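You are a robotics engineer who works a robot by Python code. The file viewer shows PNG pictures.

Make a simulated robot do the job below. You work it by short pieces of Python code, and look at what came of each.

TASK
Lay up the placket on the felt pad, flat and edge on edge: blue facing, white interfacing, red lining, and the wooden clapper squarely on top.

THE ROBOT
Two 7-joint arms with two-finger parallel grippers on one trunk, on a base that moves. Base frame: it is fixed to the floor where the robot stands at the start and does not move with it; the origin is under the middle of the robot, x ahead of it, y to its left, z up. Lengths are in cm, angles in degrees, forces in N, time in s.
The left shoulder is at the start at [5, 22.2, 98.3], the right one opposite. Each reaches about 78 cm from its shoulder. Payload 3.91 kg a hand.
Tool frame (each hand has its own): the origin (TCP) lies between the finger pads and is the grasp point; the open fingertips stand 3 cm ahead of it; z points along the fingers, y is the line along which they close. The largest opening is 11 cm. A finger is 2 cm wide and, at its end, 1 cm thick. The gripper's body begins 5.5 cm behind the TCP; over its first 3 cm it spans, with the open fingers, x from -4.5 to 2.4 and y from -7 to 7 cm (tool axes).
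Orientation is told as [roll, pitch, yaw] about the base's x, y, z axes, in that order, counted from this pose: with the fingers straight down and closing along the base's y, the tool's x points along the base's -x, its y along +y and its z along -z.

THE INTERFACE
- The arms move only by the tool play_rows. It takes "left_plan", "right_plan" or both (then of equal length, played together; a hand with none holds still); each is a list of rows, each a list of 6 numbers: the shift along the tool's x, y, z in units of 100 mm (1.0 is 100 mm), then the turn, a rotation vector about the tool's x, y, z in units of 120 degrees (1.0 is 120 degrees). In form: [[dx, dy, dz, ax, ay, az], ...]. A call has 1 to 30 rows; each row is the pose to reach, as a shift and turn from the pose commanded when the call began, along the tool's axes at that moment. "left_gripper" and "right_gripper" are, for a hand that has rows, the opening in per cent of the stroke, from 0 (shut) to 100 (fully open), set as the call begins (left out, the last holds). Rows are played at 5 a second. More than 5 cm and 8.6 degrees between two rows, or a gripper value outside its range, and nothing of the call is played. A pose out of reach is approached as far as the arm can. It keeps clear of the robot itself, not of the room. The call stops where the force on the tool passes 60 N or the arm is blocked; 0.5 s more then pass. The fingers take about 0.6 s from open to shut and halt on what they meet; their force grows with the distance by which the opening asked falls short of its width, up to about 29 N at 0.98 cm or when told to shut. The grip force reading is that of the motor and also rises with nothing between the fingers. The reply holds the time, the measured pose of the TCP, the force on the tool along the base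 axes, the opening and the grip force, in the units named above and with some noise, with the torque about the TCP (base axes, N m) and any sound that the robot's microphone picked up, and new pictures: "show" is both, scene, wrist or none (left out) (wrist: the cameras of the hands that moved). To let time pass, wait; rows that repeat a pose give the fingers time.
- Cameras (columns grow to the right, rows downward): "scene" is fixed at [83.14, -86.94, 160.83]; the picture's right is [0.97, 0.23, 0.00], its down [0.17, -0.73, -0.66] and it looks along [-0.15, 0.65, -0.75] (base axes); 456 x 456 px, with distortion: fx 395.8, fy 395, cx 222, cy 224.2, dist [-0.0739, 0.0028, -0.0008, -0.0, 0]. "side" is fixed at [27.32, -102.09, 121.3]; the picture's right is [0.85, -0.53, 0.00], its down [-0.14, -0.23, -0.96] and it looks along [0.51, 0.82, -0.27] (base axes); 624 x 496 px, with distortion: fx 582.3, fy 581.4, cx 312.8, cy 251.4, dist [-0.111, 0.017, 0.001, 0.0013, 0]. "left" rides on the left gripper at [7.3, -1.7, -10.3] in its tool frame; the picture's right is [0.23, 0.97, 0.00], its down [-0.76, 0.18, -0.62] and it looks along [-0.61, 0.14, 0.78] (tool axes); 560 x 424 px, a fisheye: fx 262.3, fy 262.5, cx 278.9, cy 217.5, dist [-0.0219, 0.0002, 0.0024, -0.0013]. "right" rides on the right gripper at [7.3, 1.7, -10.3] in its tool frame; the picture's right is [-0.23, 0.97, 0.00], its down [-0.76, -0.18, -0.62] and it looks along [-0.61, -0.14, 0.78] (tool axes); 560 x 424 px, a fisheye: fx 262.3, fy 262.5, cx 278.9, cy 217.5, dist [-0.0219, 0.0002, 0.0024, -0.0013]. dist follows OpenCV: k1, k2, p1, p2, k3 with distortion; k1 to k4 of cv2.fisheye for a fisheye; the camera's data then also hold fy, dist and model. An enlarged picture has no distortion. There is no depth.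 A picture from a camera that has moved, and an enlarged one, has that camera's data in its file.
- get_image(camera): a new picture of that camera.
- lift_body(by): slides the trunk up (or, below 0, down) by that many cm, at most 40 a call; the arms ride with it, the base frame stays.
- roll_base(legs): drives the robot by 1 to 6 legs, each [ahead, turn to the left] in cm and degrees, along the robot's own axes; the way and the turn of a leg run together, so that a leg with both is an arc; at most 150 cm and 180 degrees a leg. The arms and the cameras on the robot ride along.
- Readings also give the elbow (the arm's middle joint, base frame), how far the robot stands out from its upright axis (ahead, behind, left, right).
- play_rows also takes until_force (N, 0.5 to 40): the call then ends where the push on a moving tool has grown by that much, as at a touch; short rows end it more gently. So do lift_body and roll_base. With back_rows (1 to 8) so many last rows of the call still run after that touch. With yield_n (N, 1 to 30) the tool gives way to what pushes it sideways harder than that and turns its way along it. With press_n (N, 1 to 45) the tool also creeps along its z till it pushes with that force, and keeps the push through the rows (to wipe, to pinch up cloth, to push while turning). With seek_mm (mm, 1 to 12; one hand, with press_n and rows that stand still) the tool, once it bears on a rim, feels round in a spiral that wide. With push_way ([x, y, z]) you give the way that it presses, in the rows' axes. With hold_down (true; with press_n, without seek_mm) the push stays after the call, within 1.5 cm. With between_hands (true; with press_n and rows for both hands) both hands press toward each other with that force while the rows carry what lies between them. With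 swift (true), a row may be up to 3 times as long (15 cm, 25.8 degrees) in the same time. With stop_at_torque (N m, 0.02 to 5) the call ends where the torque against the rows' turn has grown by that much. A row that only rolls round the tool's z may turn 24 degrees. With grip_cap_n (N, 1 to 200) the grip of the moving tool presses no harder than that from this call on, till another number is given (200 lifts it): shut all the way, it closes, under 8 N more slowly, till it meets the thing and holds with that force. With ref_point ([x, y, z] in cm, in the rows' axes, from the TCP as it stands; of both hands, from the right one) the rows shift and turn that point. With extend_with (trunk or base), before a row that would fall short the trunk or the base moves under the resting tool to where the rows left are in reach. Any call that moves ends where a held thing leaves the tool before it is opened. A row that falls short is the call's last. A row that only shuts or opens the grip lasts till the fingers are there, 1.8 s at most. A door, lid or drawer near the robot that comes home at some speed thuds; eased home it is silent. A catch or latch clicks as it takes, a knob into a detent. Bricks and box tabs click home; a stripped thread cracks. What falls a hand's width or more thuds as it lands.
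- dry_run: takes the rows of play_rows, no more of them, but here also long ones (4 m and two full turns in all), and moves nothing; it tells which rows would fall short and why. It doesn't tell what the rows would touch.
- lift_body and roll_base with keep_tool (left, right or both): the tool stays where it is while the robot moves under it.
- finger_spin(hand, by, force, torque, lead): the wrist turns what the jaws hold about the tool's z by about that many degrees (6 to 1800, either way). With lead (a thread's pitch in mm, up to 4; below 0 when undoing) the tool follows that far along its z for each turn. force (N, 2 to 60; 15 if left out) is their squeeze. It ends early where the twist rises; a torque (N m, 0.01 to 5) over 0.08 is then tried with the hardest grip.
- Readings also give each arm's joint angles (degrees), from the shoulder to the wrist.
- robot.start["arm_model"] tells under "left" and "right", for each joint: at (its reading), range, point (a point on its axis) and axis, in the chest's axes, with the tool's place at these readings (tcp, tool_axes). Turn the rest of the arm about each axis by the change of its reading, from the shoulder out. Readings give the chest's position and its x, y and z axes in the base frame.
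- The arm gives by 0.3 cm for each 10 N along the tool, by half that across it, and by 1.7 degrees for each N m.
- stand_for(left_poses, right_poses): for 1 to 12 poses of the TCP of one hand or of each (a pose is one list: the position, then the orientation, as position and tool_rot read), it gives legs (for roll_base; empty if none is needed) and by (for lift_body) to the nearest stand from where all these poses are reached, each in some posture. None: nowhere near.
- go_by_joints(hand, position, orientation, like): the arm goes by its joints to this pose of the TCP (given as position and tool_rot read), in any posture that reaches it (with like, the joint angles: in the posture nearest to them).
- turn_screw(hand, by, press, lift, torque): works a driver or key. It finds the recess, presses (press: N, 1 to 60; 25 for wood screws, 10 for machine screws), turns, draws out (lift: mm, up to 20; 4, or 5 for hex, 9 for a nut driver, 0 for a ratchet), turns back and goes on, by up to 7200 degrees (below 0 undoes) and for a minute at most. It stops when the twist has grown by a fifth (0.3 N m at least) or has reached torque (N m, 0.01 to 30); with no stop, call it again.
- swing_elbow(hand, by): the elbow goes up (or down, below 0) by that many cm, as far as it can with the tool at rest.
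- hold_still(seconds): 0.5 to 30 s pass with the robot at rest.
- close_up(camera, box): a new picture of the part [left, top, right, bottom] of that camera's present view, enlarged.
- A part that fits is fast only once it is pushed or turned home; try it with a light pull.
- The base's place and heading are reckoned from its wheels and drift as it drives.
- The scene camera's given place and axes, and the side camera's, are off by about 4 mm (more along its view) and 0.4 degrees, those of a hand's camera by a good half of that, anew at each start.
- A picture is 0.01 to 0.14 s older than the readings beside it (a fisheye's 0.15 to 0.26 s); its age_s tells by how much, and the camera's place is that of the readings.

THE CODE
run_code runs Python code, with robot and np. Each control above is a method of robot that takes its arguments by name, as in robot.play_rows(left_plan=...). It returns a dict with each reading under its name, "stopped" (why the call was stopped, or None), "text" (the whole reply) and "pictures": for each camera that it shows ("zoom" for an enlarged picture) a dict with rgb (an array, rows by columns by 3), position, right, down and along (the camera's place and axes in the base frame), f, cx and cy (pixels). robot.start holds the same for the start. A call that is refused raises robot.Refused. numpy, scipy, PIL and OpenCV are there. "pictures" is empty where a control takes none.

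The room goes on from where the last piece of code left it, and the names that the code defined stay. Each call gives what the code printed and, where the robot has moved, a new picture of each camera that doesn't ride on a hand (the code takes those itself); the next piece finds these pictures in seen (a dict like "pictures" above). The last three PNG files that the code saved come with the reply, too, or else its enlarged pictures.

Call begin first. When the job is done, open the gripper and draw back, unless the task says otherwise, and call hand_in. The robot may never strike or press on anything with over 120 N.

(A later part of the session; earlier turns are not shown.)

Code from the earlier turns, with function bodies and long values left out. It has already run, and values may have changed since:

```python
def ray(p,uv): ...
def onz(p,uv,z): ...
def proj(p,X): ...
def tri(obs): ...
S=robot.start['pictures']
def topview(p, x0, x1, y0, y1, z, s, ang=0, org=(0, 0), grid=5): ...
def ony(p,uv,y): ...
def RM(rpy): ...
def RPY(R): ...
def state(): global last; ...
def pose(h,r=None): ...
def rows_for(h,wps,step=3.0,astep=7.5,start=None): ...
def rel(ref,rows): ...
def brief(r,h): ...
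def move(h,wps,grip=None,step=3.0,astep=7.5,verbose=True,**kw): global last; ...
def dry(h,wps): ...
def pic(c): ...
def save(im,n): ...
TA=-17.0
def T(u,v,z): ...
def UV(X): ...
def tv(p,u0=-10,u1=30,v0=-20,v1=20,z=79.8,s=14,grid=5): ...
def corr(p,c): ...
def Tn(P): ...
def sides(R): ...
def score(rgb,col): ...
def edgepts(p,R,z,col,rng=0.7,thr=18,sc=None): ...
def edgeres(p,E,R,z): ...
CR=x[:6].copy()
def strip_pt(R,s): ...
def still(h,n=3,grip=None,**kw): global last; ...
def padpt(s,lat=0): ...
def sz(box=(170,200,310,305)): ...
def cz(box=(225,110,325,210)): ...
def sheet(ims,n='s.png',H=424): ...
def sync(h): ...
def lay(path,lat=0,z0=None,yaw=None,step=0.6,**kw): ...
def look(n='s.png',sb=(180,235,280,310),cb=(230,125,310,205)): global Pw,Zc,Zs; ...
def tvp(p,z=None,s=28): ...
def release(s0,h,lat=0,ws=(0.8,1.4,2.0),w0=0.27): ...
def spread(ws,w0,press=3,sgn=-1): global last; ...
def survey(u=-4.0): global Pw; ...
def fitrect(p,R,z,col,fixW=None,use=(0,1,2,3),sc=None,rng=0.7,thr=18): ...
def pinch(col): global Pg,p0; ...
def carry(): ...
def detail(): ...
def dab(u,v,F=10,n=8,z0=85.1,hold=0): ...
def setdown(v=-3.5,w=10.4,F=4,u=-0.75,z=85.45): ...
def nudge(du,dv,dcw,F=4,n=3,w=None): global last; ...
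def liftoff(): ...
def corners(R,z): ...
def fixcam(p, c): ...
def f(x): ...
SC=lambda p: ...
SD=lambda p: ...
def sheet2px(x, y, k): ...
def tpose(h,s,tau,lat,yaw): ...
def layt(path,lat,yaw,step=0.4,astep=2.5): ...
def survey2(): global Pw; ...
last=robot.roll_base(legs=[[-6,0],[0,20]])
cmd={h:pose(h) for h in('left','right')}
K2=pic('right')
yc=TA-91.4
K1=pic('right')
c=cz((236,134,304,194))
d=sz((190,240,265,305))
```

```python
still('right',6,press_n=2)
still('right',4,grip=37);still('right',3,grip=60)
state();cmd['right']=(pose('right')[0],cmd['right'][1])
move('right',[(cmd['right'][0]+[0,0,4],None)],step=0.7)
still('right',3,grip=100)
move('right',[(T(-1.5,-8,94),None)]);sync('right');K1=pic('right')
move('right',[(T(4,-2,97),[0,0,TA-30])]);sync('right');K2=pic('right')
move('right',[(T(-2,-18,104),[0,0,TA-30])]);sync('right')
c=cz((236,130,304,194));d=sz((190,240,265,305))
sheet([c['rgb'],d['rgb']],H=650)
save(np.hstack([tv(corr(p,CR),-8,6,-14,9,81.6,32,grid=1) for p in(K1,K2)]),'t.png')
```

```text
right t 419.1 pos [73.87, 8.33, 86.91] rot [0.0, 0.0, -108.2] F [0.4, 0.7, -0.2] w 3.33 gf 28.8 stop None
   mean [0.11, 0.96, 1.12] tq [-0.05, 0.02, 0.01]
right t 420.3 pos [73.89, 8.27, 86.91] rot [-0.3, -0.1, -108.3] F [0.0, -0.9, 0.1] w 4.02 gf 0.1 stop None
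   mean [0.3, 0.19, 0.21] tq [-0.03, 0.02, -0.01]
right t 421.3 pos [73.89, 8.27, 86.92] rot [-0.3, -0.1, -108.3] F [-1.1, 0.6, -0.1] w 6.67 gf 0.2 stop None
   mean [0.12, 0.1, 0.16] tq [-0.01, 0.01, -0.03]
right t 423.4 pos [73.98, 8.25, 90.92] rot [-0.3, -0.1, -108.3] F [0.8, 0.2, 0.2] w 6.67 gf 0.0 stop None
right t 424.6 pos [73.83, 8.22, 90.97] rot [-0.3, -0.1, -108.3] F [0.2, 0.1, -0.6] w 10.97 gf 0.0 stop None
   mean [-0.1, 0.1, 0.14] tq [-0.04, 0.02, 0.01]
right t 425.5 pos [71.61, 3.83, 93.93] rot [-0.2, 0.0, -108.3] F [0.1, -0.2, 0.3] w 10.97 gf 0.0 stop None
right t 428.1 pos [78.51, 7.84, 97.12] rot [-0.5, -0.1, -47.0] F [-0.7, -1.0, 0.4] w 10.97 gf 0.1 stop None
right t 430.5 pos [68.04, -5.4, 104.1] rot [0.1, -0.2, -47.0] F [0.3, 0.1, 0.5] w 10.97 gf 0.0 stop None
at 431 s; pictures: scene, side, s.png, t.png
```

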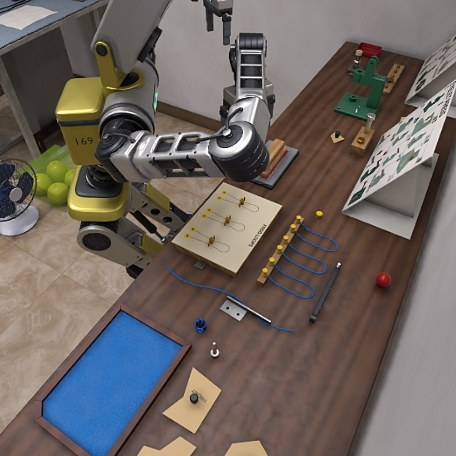

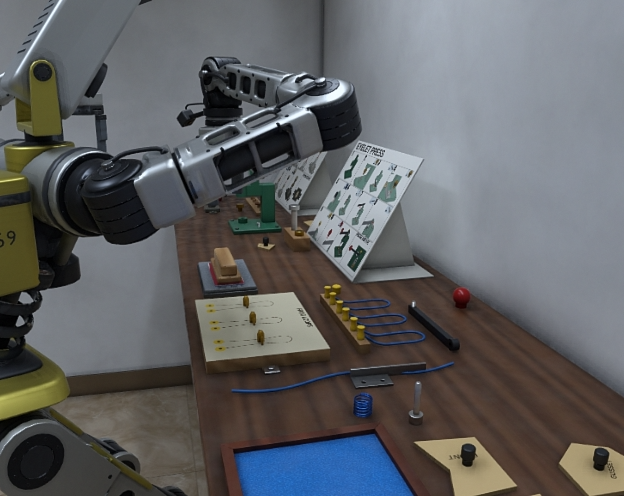

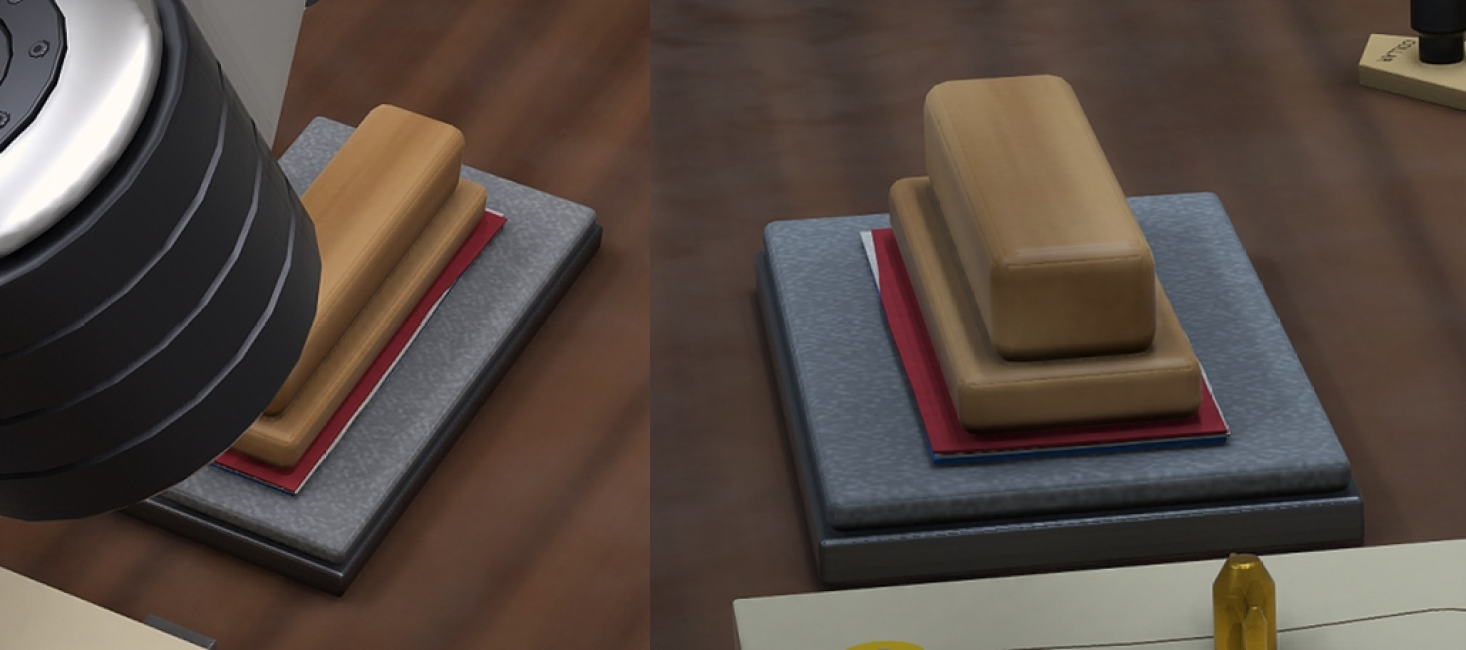

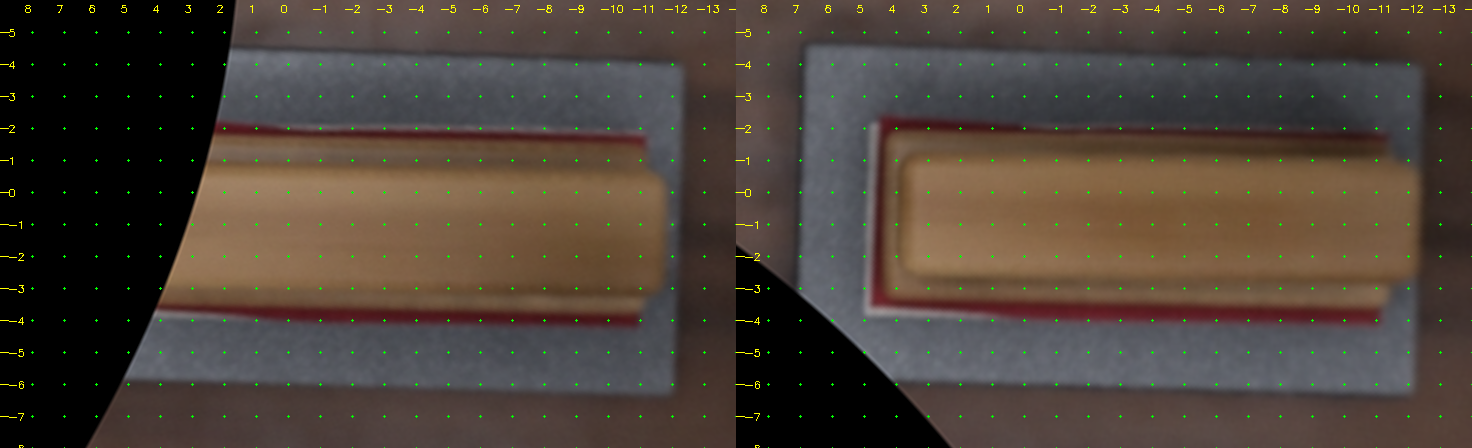

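```python
CP=(-0.72,-3.02)
dry('right',[(T(*CP,95),[0,0,yc]),(T(*CP,86.9),None),(T(*CP,93),None),(T(15,-3,93),None),(T(15,-3,84.8),None),(T(15,-3,94),None),(T(-0.9,-1.5,92),[0,0,TA-1]),(T(-0.9,-1.5,85),None)])
move('right',[(T(*CP,95),[0,0,yc]),(T(*CP,91),None)],grip=60);sync('right')
move('right',[(T(*CP,86.9),None)],step=0.5,until_force=6);state()
K1=pic('right');d=sz((190,240,265,305));sheet([K1['rgb'],d['rgb']])
save(tv(corr(K1,CR),-8,6,-13,8,85.3,30,grid=1),'t.png');print(UV(last['right_position']))
```

```text
every row is in reach
right t 433.5 pos [74.01, 8.21, 90.97] rot [-0.1, -0.3, -108.1] F [-0.7, 0.2, 0.2] w 6.54 gf 0.1 stop None
right t 436.2 pos [73.68, 8.25, 86.85] rot [-0.1, -0.3, -108.1] F [-0.5, 0.6, -0.3] w 6.54 gf 0.1 stop None
[-0.82 -3.14 86.86]
at 437 s; pictures: scene, side, s.png, t.png
```

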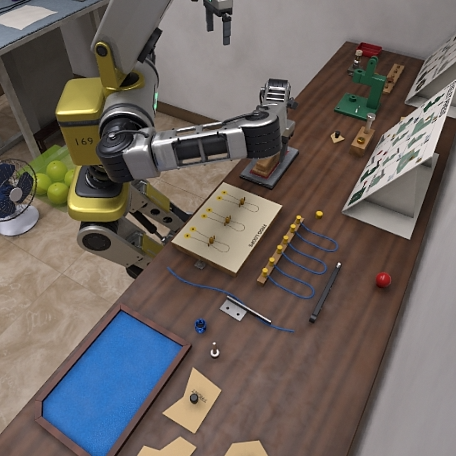

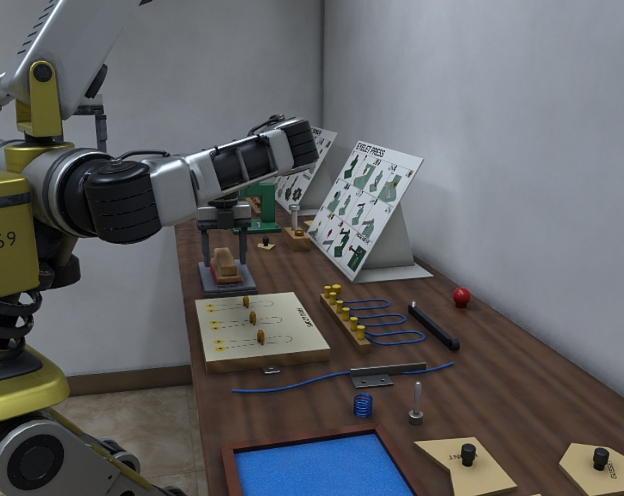

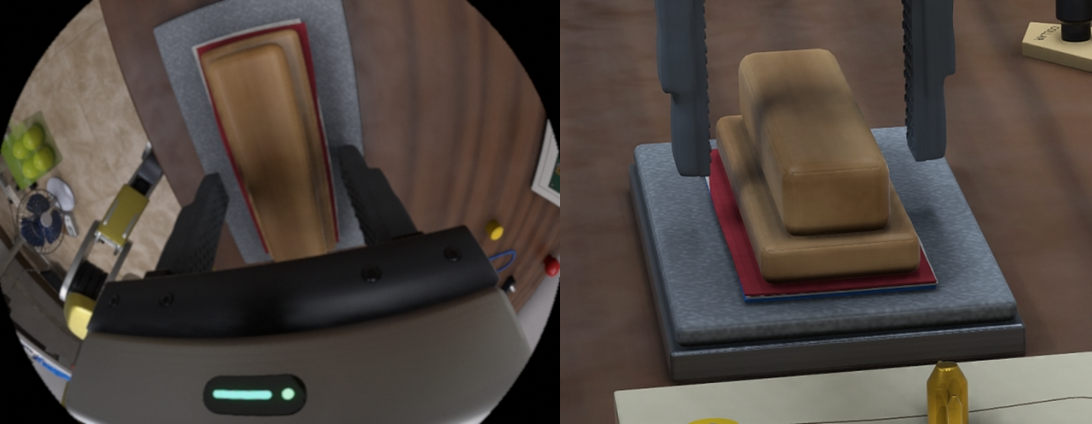

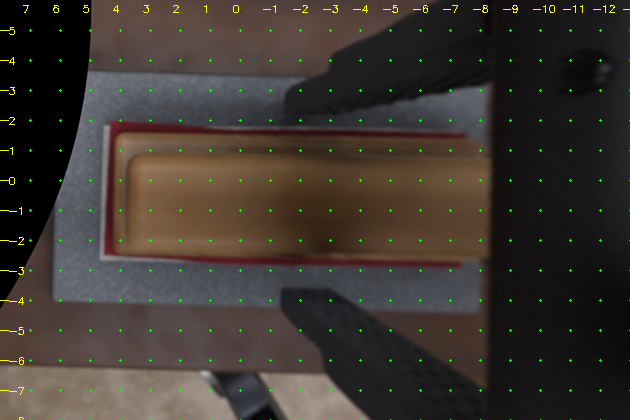

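```python
still('right',3,grip=37);still('right',5,grip=0)
assert last['right_grip_width']>3
move('right',[(cmd['right'][0]+[0,0,2],None)],step=0.3)
move('right',[(T(*CP,92),None),(T(15,-3,92),None),(T(15,-3,86),None)],step=1.5);sync('right')
move('right',[(T(15,-3,85.1),None)],step=0.3)
still('right',8,press_n=2)
still('right',4,grip=37);still('right',3,grip=60);sync('right');PARK=cmd['right']
move('right',[(PARK[0]+[0,0,8],None)],step=1.2)
move('right',[(T(5.5,-2,93),[0,0,TA-1])],grip=100);sync('right')
Pw=pic('right');save(tvp(Pw,81.6,s=36),'t.png');detail()
```

```text
right t 437.7 pos [73.7, 8.24, 86.86] rot [-0.1, -0.3, -108.1] F [-0.1, -0.7, 1.1] w 4.08 gf 0.0 stop None
   mean [0.16, 0.19, 0.04] tq [0.0, 0.0, -0.01]
right t 439.1 pos [73.71, 8.24, 86.86] rot [-0.1, -0.2, -108.1] F [0.3, -0.6, 0.0] w 3.34 gf 28.8 stop None
   mean [0.14, -0.12, -0.04] tq [0.0, -0.03, 0.0]
right t 440.8 pos [73.67, 8.36, 88.89] rot [-0.1, -0.2, -108.1] F [-0.3, -0.1, -1.4] w 3.34 gf 28.9 stop None
right t 444.8 pos [88.96, 3.66, 85.83] rot [-0.1, -0.3, -108.1] F [-0.6, 0.3, -1.3] w 3.34 gf 28.6 stop None
right t 446.2 pos [88.71, 3.69, 85.16] rot [-0.1, -0.3, -108.1] F [0.1, -0.7, -0.9] w 3.34 gf 28.6 stop None
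right t 448.0 pos [88.67, 3.83, 84.7] rot [-0.1, 0.0, -108.3] F [0.5, -0.5, 1.8] w 3.34 gf 28.6 stop None
   mean [0.08, -0.13, -0.84] tq [-0.25, 0.06, -0.03]
right t 449.2 pos [88.66, 3.74, 84.57] rot [-0.1, 0.0, -108.3] F [-0.1, 0.9, -0.5] w 4.04 gf 0.1 stop None
   mean [0.1, -0.01, 0.22] tq [-0.02, 0.0, -0.02]
right t 450.2 pos [88.65, 3.75, 84.57] rot [-0.1, 0.0, -108.3] F [0.2, 0.6, 0.7] w 6.65 gf 0.1 stop None
   mean [0.1, -0.03, -0.03] tq [0.03, -0.01, -0.02]
right t 452.5 pos [88.6, 3.77, 92.79] rot [-0.1, 0.0, -108.3] F [1.3, 0.1, -0.7] w 6.65 gf 0.1 stop None
right t 455.5 pos [80.06, 7.64, 93.13] rot [-0.3, 0.2, -17.9] F [-0.4, 0.0, 0.4] w 11.0 gf 0.0 stop None
at 456 s; pictures: scene, side, t.png, s2.png
```

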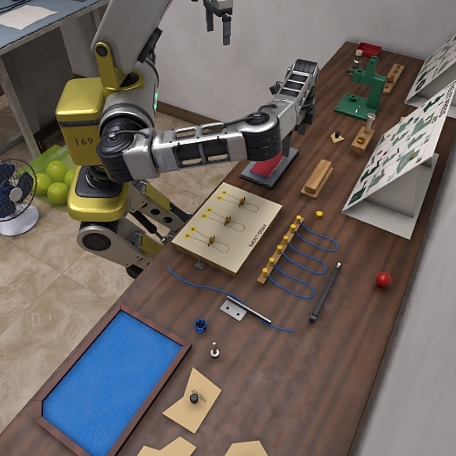

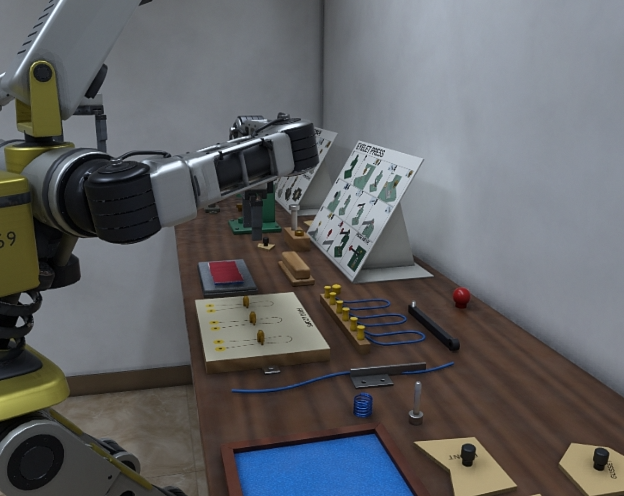

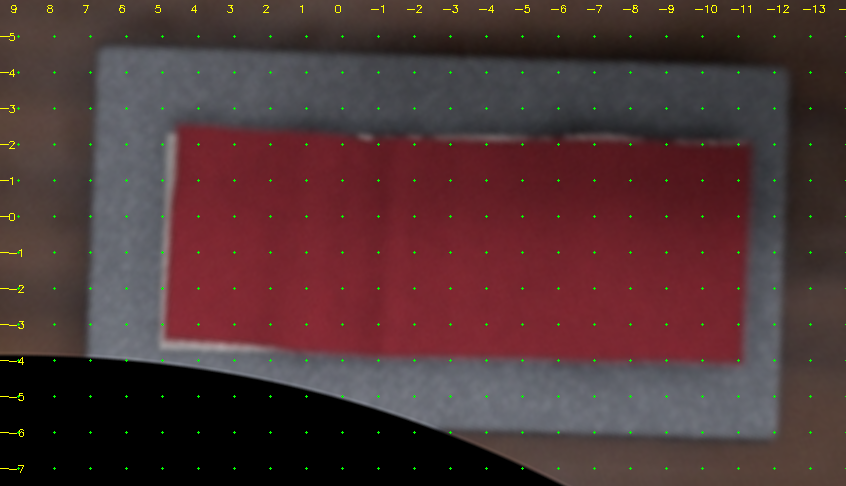

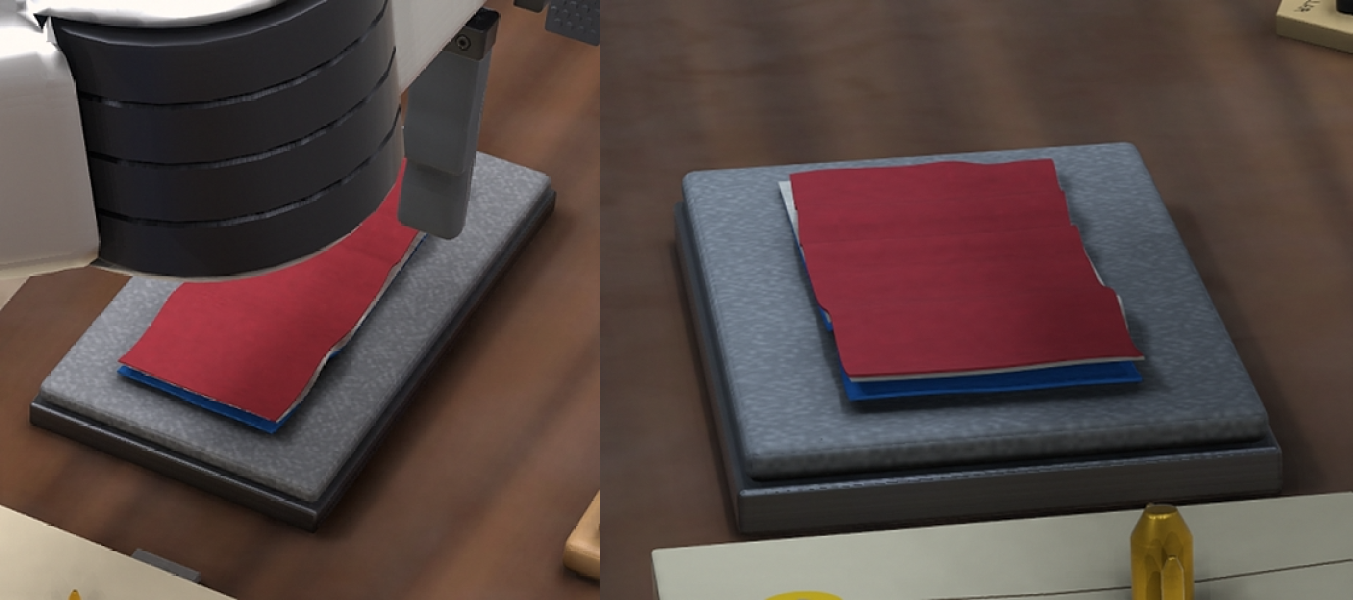

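```python
ywp=TA-1.0
setdown(v=-0.5,w=6.6,F=3.5,u=-0.85,z=85.5)
Pw=pic('right');t1=tvp(Pw,81.6,s=30)
nudge(-0.15,0.2,-1.6,F=3.5,w=6.95)
Pw=pic('right');save(np.hstack([t1,tvp(Pw,81.6,s=30)]),'t.png');detail()
```

```text
right t 461.3 pos [74.48, 10.63, 85.24] rot [-0.1, 0.1, -18.2] F [-0.7, -0.6, 3.2] w 6.59 gf 0.0 stop None
   mean [-0.1, -0.18, 1.7] tq [0.04, -0.02, 0.03]
right t 462.3 pos [74.39, 10.78, 85.12] rot [-0.1, -0.2, -16.4] F [-0.8, -2.4, 4.5] w 6.96 gf 0.0 stop None
at 462 s; pictures: scene, side, t.png, s2.png
```

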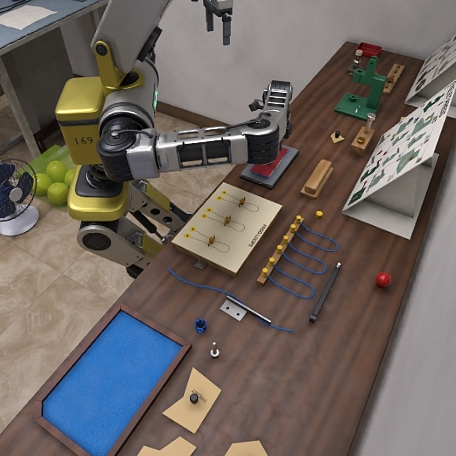

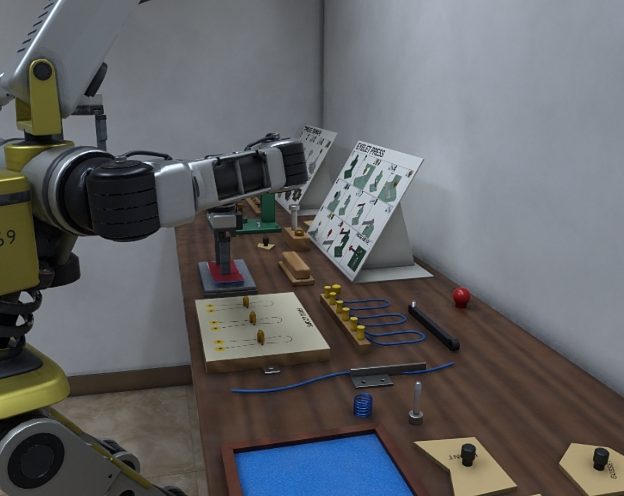

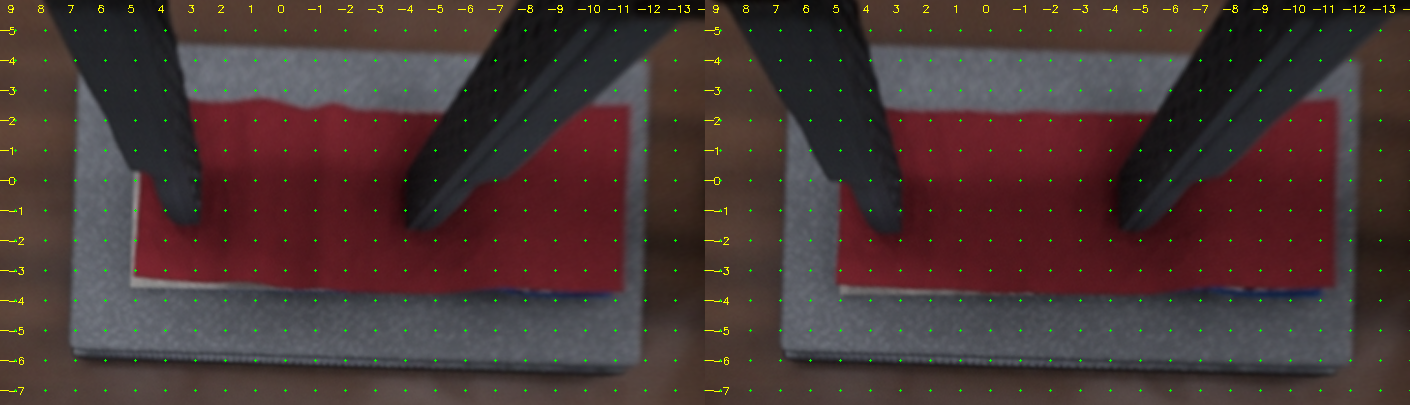

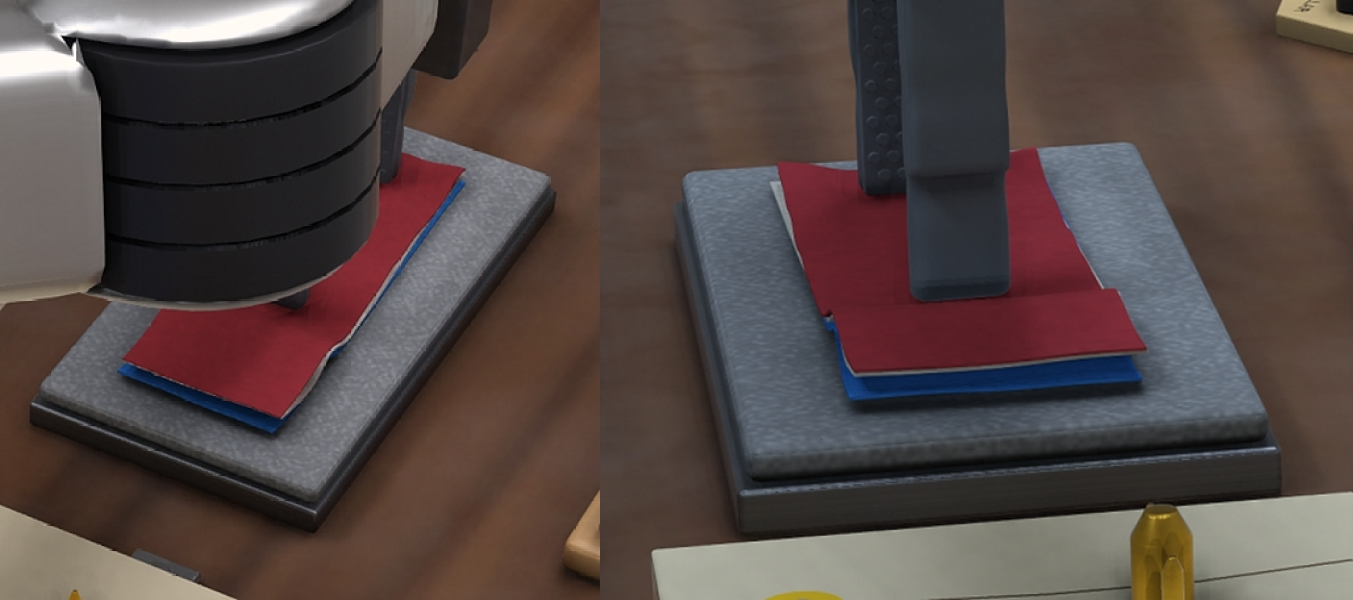

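```python
liftoff()
def survey3():
    global Pw
    move('right',[(np.r_[cmd['right'][0][:2],92],None),(T(5,-2,93),[0,0,TA-1])],step=2,verbose=False);still('right',3,grip=100);sync('right')
    Pw=pic('right');z=robot.close_up(camera='right',box=[130,0,390,170])['pictures']['zoom']
    save(tvp(Pw,81.6,s=36),'t.png');save(z['rgb'],'z.png');detail()
survey3()
```

```text
right t 467.1 pos [79.41, 7.6, 92.95] rot [0.0, 0.1, -17.9] F [-0.7, 0.2, -0.2] w 10.97 gf 0.0 stop None
   mean [0.03, -0.09, 0.0] tq [0.01, 0.03, 0.02]
at 468 s; pictures: scene, side, t.png, z.png, s2.png
```

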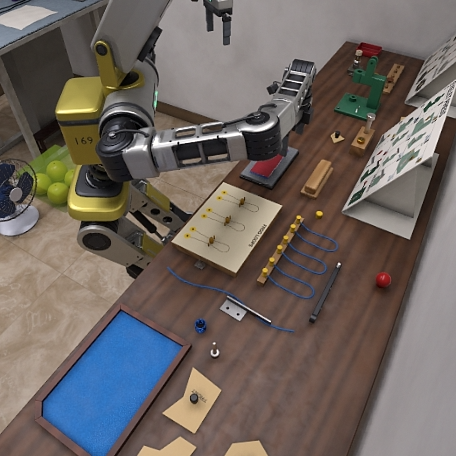

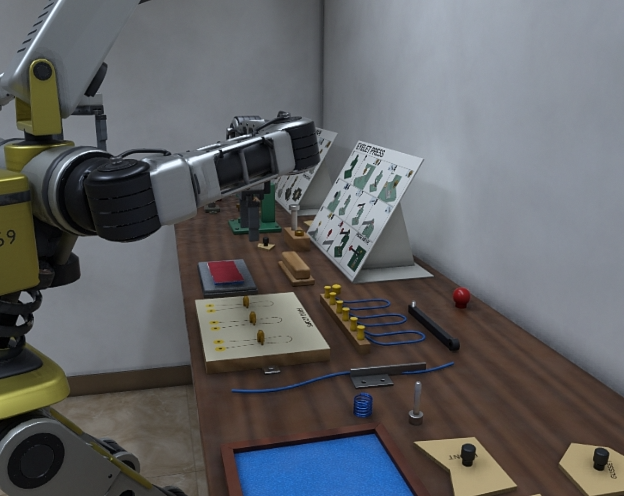

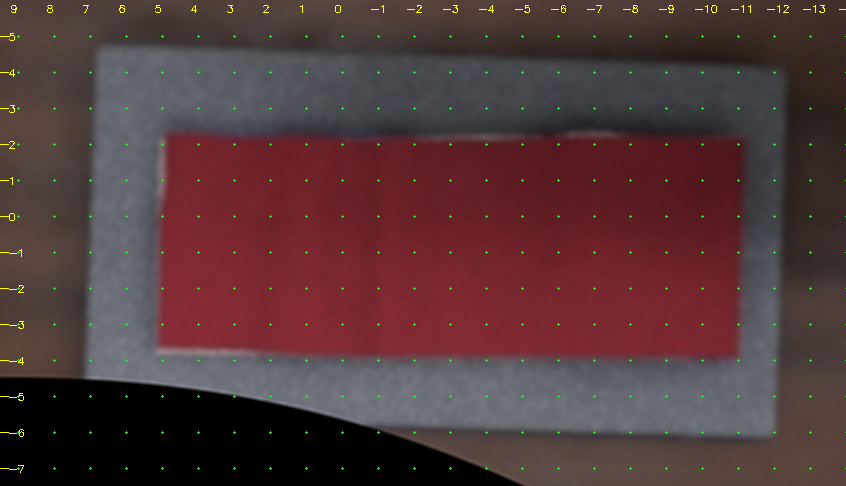

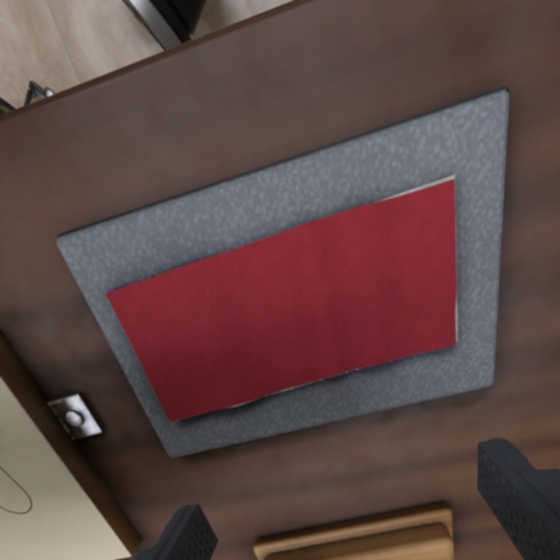

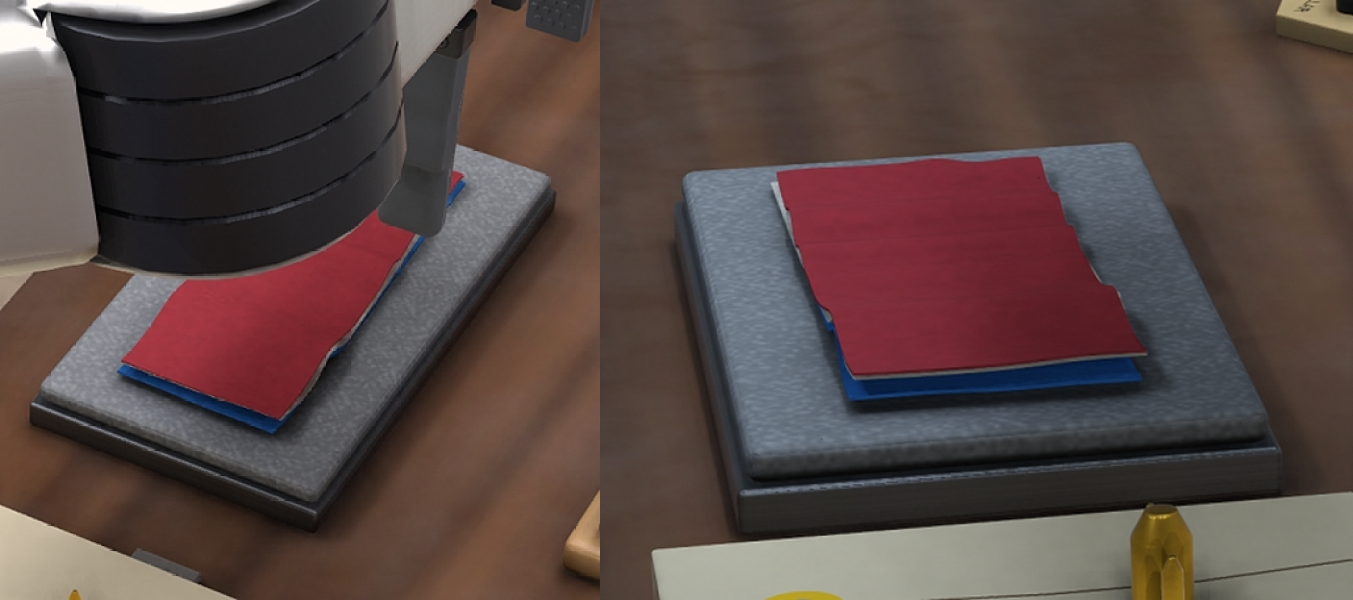

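```python
move('right',[(PARK[0]+[0,0,9],PARK[1])],grip=60);sync('right');K1=pic('right')
move('right',[(PARK[0]+[0,0,4.5],None)],step=1.5);sync('right')
move('right',[(np.r_[PARK[0][:2],84.8],None)],step=0.5,until_force=6);state()
K2=pic('right');sheet([K1['rgb'],K2['rgb'],sz((250,220,345,300))['rgb']])
save(np.hstack([tv(corr(p,CR),9,21,-13,8,80.8,30,grid=1) for p in(K1,K2)]),'t.png');print(UV(last['right_position']))
```

```text
right t 470.6 pos [88.72, 3.78, 93.63] rot [-0.2, -0.1, -108.4] F [0.0, 1.0, 0.1] w 6.6 gf 0.1 stop None
right t 472.3 pos [88.48, 3.71, 88.96] rot [-0.2, -0.1, -108.1] F [0.1, 1.1, 0.6] w 6.6 gf 0.1 stop None
right t 475.0 pos [88.81, 3.76, 84.85] rot [-0.2, -0.1, -108.1] F [0.6, 0.9, -0.1] w 6.6 gf 0.0 stop None
[14.94 -3.01 84.86]
at 476 s; pictures: scene, side, s.png, t.png
```

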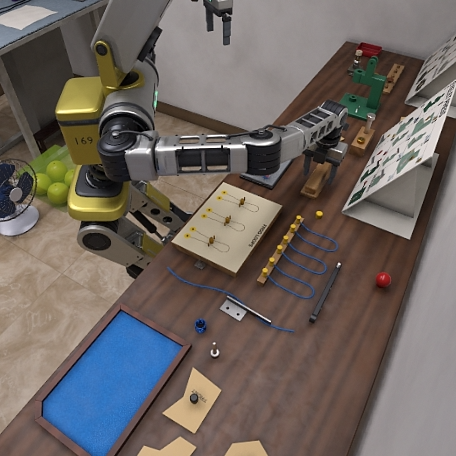

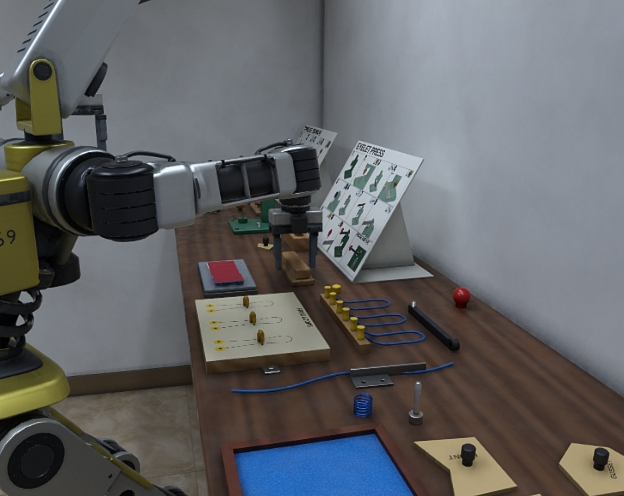

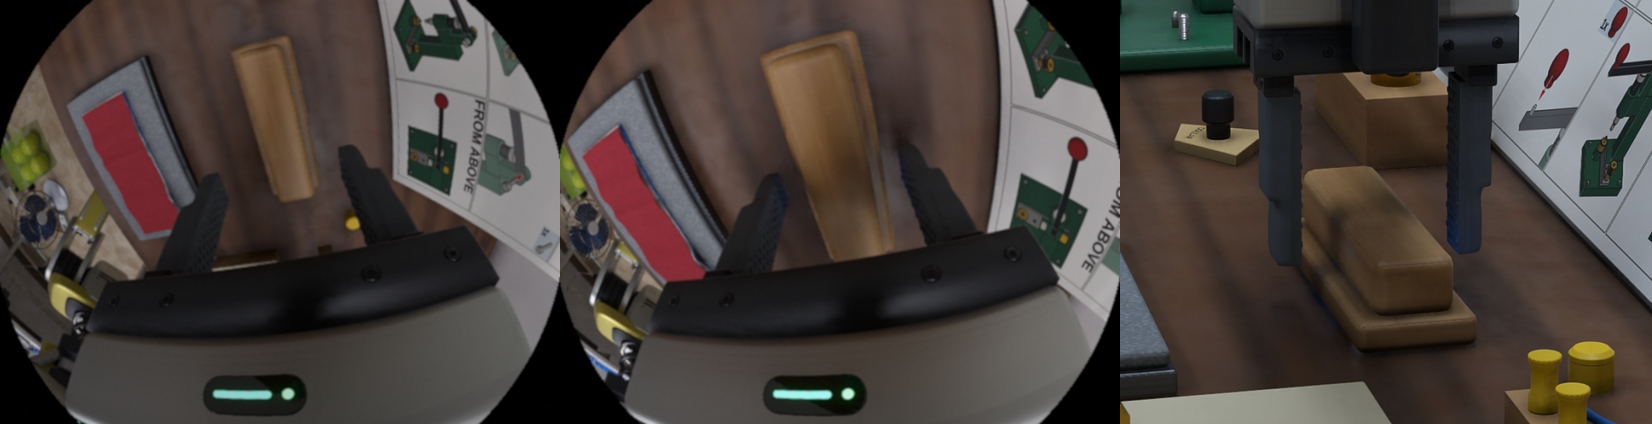

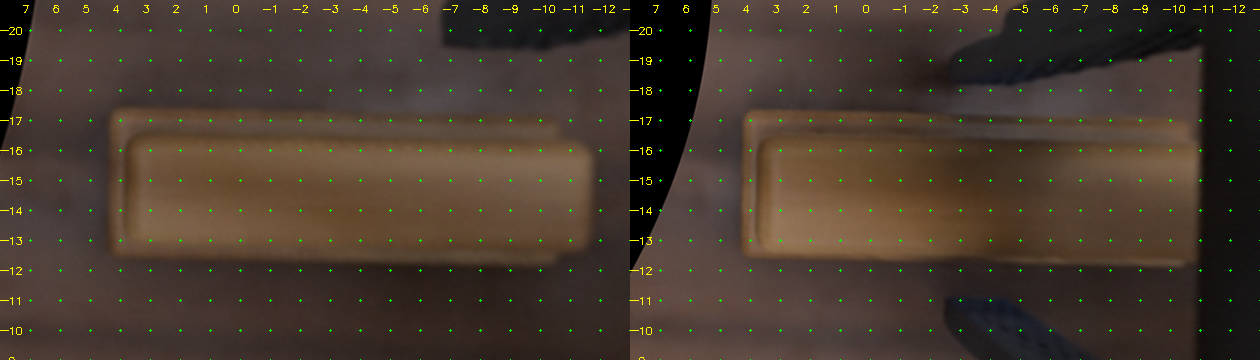

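```python
still('right',3,grip=37);still('right',5,grip=0)
assert last['right_grip_width']>3
yc=TA-90.9
move('right',[(cmd['right'][0]+[0,0,7],None)],step=1.2)
move('right',[(T(-0.85,-2.95,92),[0,0,yc]),(T(-0.85,-2.95,89.5),None)],step=1.5);sync('right')
move('right',[(T(-0.85,-2.95,88.0),None)],step=0.3);state();print(UV(last['right_position']))
K1=pic('right');c=cz((236,134,304,194));d=sz((190,240,265,305))
sheet([K1['rgb'],c['rgb'],d['rgb']],H=500)
save(np.hstack([tv(corr(K1,CR),-8,6,-13,8,z,30,grid=1) for z in(81.6,84.1)]),'t.png')
```

```text
right t 476.5 pos [88.82, 3.74, 84.86] rot [-0.2, -0.1, -108.1] F [0.1, -0.1, 0.1] w 4.1 gf 0.1 stop None
   mean [0.05, 0.21, -0.09] tq [-0.03, 0.01, -0.02]
right t 477.9 pos [88.81, 3.75, 84.86] rot [-0.2, -0.1, -108.1] F [-1.0, 0.2, -0.4] w 3.34 gf 28.7 stop None
   mean [-0.14, 0.06, -0.08] tq [-0.02, -0.02, 0.04]
right t 479.6 pos [88.78, 3.75, 91.81] rot [-0.2, -0.2, -108.1] F [-0.1, -0.5, -2.3] w 3.34 gf 29.2 stop None
right t 482.5 pos [73.82, 8.47, 89.55] rot [-0.2, -0.1, -107.8] F [0.1, 0.0, -2.4] w 3.34 gf 28.7 stop None
right t 484.4 pos [73.7, 8.29, 87.97] rot [-0.2, -0.1, -107.8] F [-1.3, 0.1, -1.8] w 3.34 gf 28.8 stop None
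[-0.84 -3.08 88.01]
at 485 s; pictures: scene, side, s.png, t.png
```

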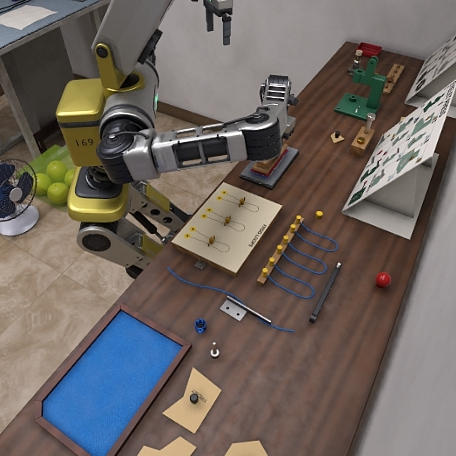

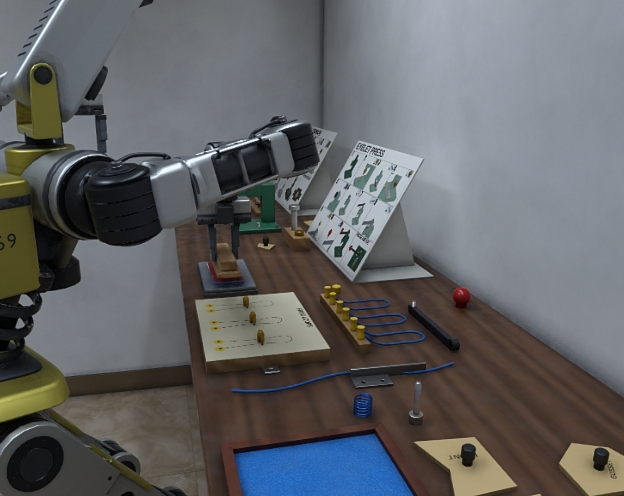

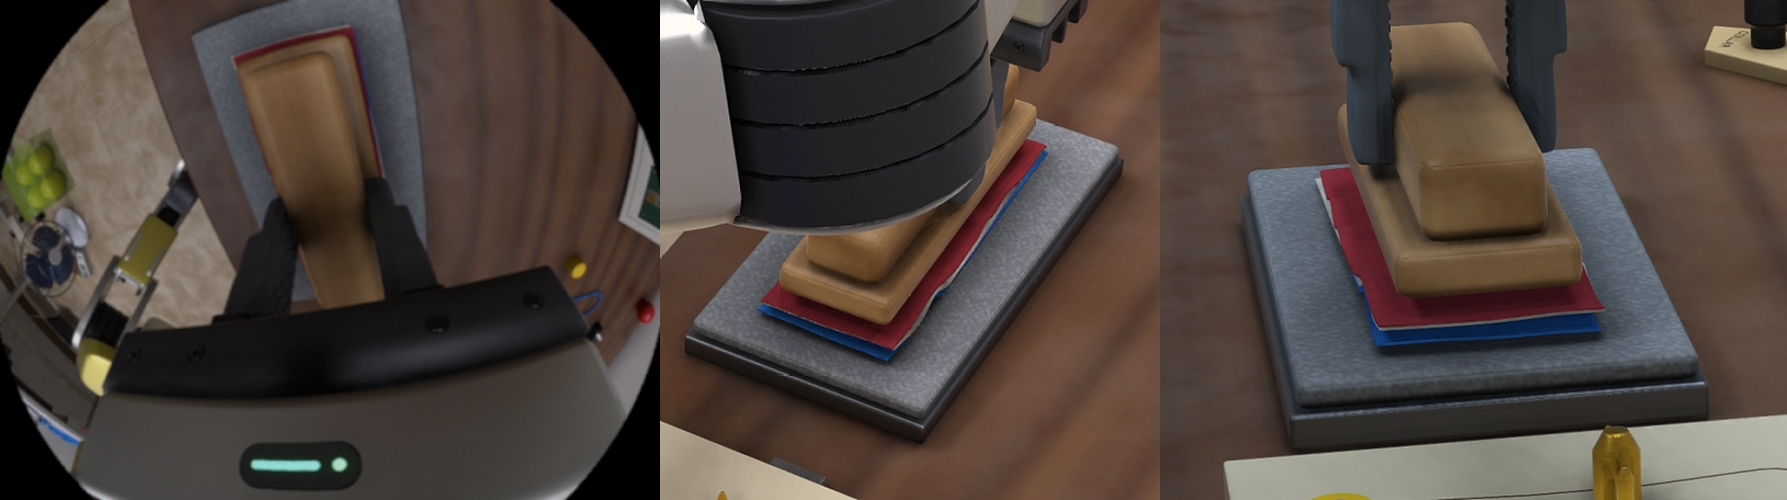

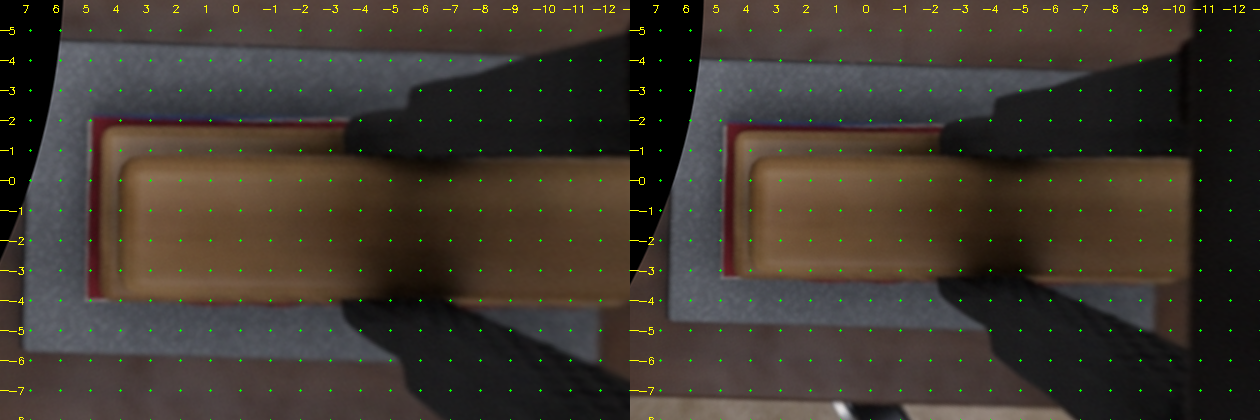

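```python
move('right',[(np.r_[cmd['right'][0][:2],87.2],None)],step=0.1)
still('right',10,press_n=4);still('right',5,press_n=2)
still('right',4,grip=37);still('right',3,grip=60)
sync('right')
move('right',[(cmd['right'][0]+[0,0,4.5],None)],step=0.7)
still('right',3,grip=100)
move('right',[(T(-1.5,-4,97),None)]);sync('right');K1=pic('right')
move('right',[(T(4,-5,98),[0,0,TA-20])]);sync('right');K2=pic('right')
move('right',[(T(-2,-18,104),[0,0,TA-30])]);sync('right')
last=robot.roll_base(legs=[[-16,0]]);print(last['stopped'],last['right_position'],last['left_position'])
robot.hold_still(seconds=3)
c=cz((236,130,304,194));d=sz((190,240,265,305))
sheet([c['rgb'],d['rgb']],H=650)
save(np.hstack([tv(corr(p,CR),-8,6,-14,9,81.6,32,grid=1) for p in(K1,K2)]),'t.png')
save(np.hstack([S['scene']['rgb'],pic('scene')['rgb']]),'cmp.png')
```

```text
right t 486.8 pos [73.78, 8.32, 87.25] rot [-0.2, -0.1, -107.8] F [0.3, -0.1, -1.3] w 3.34 gf 29.2 stop None
right t 488.9 pos [73.78, 8.45, 86.86] rot [-0.1, -0.1, -107.8] F [-0.3, -0.9, 2.1] w 3.34 gf 29.5 stop None
   mean [0.0, 0.08, 1.92] tq [-0.07, -0.02, -0.02]
right t 490.1 pos [73.78, 8.45, 86.87] rot [-0.1, -0.1, -107.8] F [0.0, 0.2, 0.9] w 3.34 gf 29.1 stop None
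   mean [0.25, 0.0, 1.02] tq [-0.04, 0.06, -0.01]
right t 491.3 pos [73.78, 8.45, 86.88] rot [-0.1, -0.1, -107.8] F [-0.2, -0.3, 0.1] w 4.05 gf 0.0 stop None
   mean [-0.02, 0.25, 0.16] tq [-0.01, 0.01, 0.01]
right t 492.3 pos [73.78, 8.45, 86.88] rot [-0.1, -0.1, -107.8] F [-0.8, 0.0, -0.1] w 6.67 gf 0.0 stop None
   mean [0.14, -0.15, 0.05] tq [-0.02, 0.0, 0.0]
right t 494.6 pos [73.71, 8.4, 91.43] rot [-0.2, -0.1, -107.8] F [-0.1, -0.5, -1.3] w 6.67 gf 0.1 stop None
right t 495.8 pos [73.69, 8.4, 91.45] rot [-0.2, -0.1, -107.8] F [-0.5, 0.6, 0.3] w 10.96 gf 0.0 stop None
   mean [-0.06, 0.02, 0.02] tq [-0.01, 0.04, 0.01]
right t 496.6 pos [72.72, 7.57, 97.15] rot [-0.1, 0.0, -107.8] F [0.2, 0.4, -0.2] w 10.96 gf 0.1 stop None
right t 499.6 pos [77.78, 5.01, 98.08] rot [-0.2, 0.2, -36.7] F [0.4, -0.2, -0.1] w 10.96 gf 0.0 stop None
right t 501.7 pos [68.18, -5.55, 103.75] rot [0.2, 0.1, -46.9] F [0.6, 0.3, -0.5] w 10.96 gf 0.1 stop None
None [53.14, -10.05, 103.85] [36.53, 31.82, 109.8]
at 507 s; pictures: scene, side, s.png, t.png, cmp.png
```

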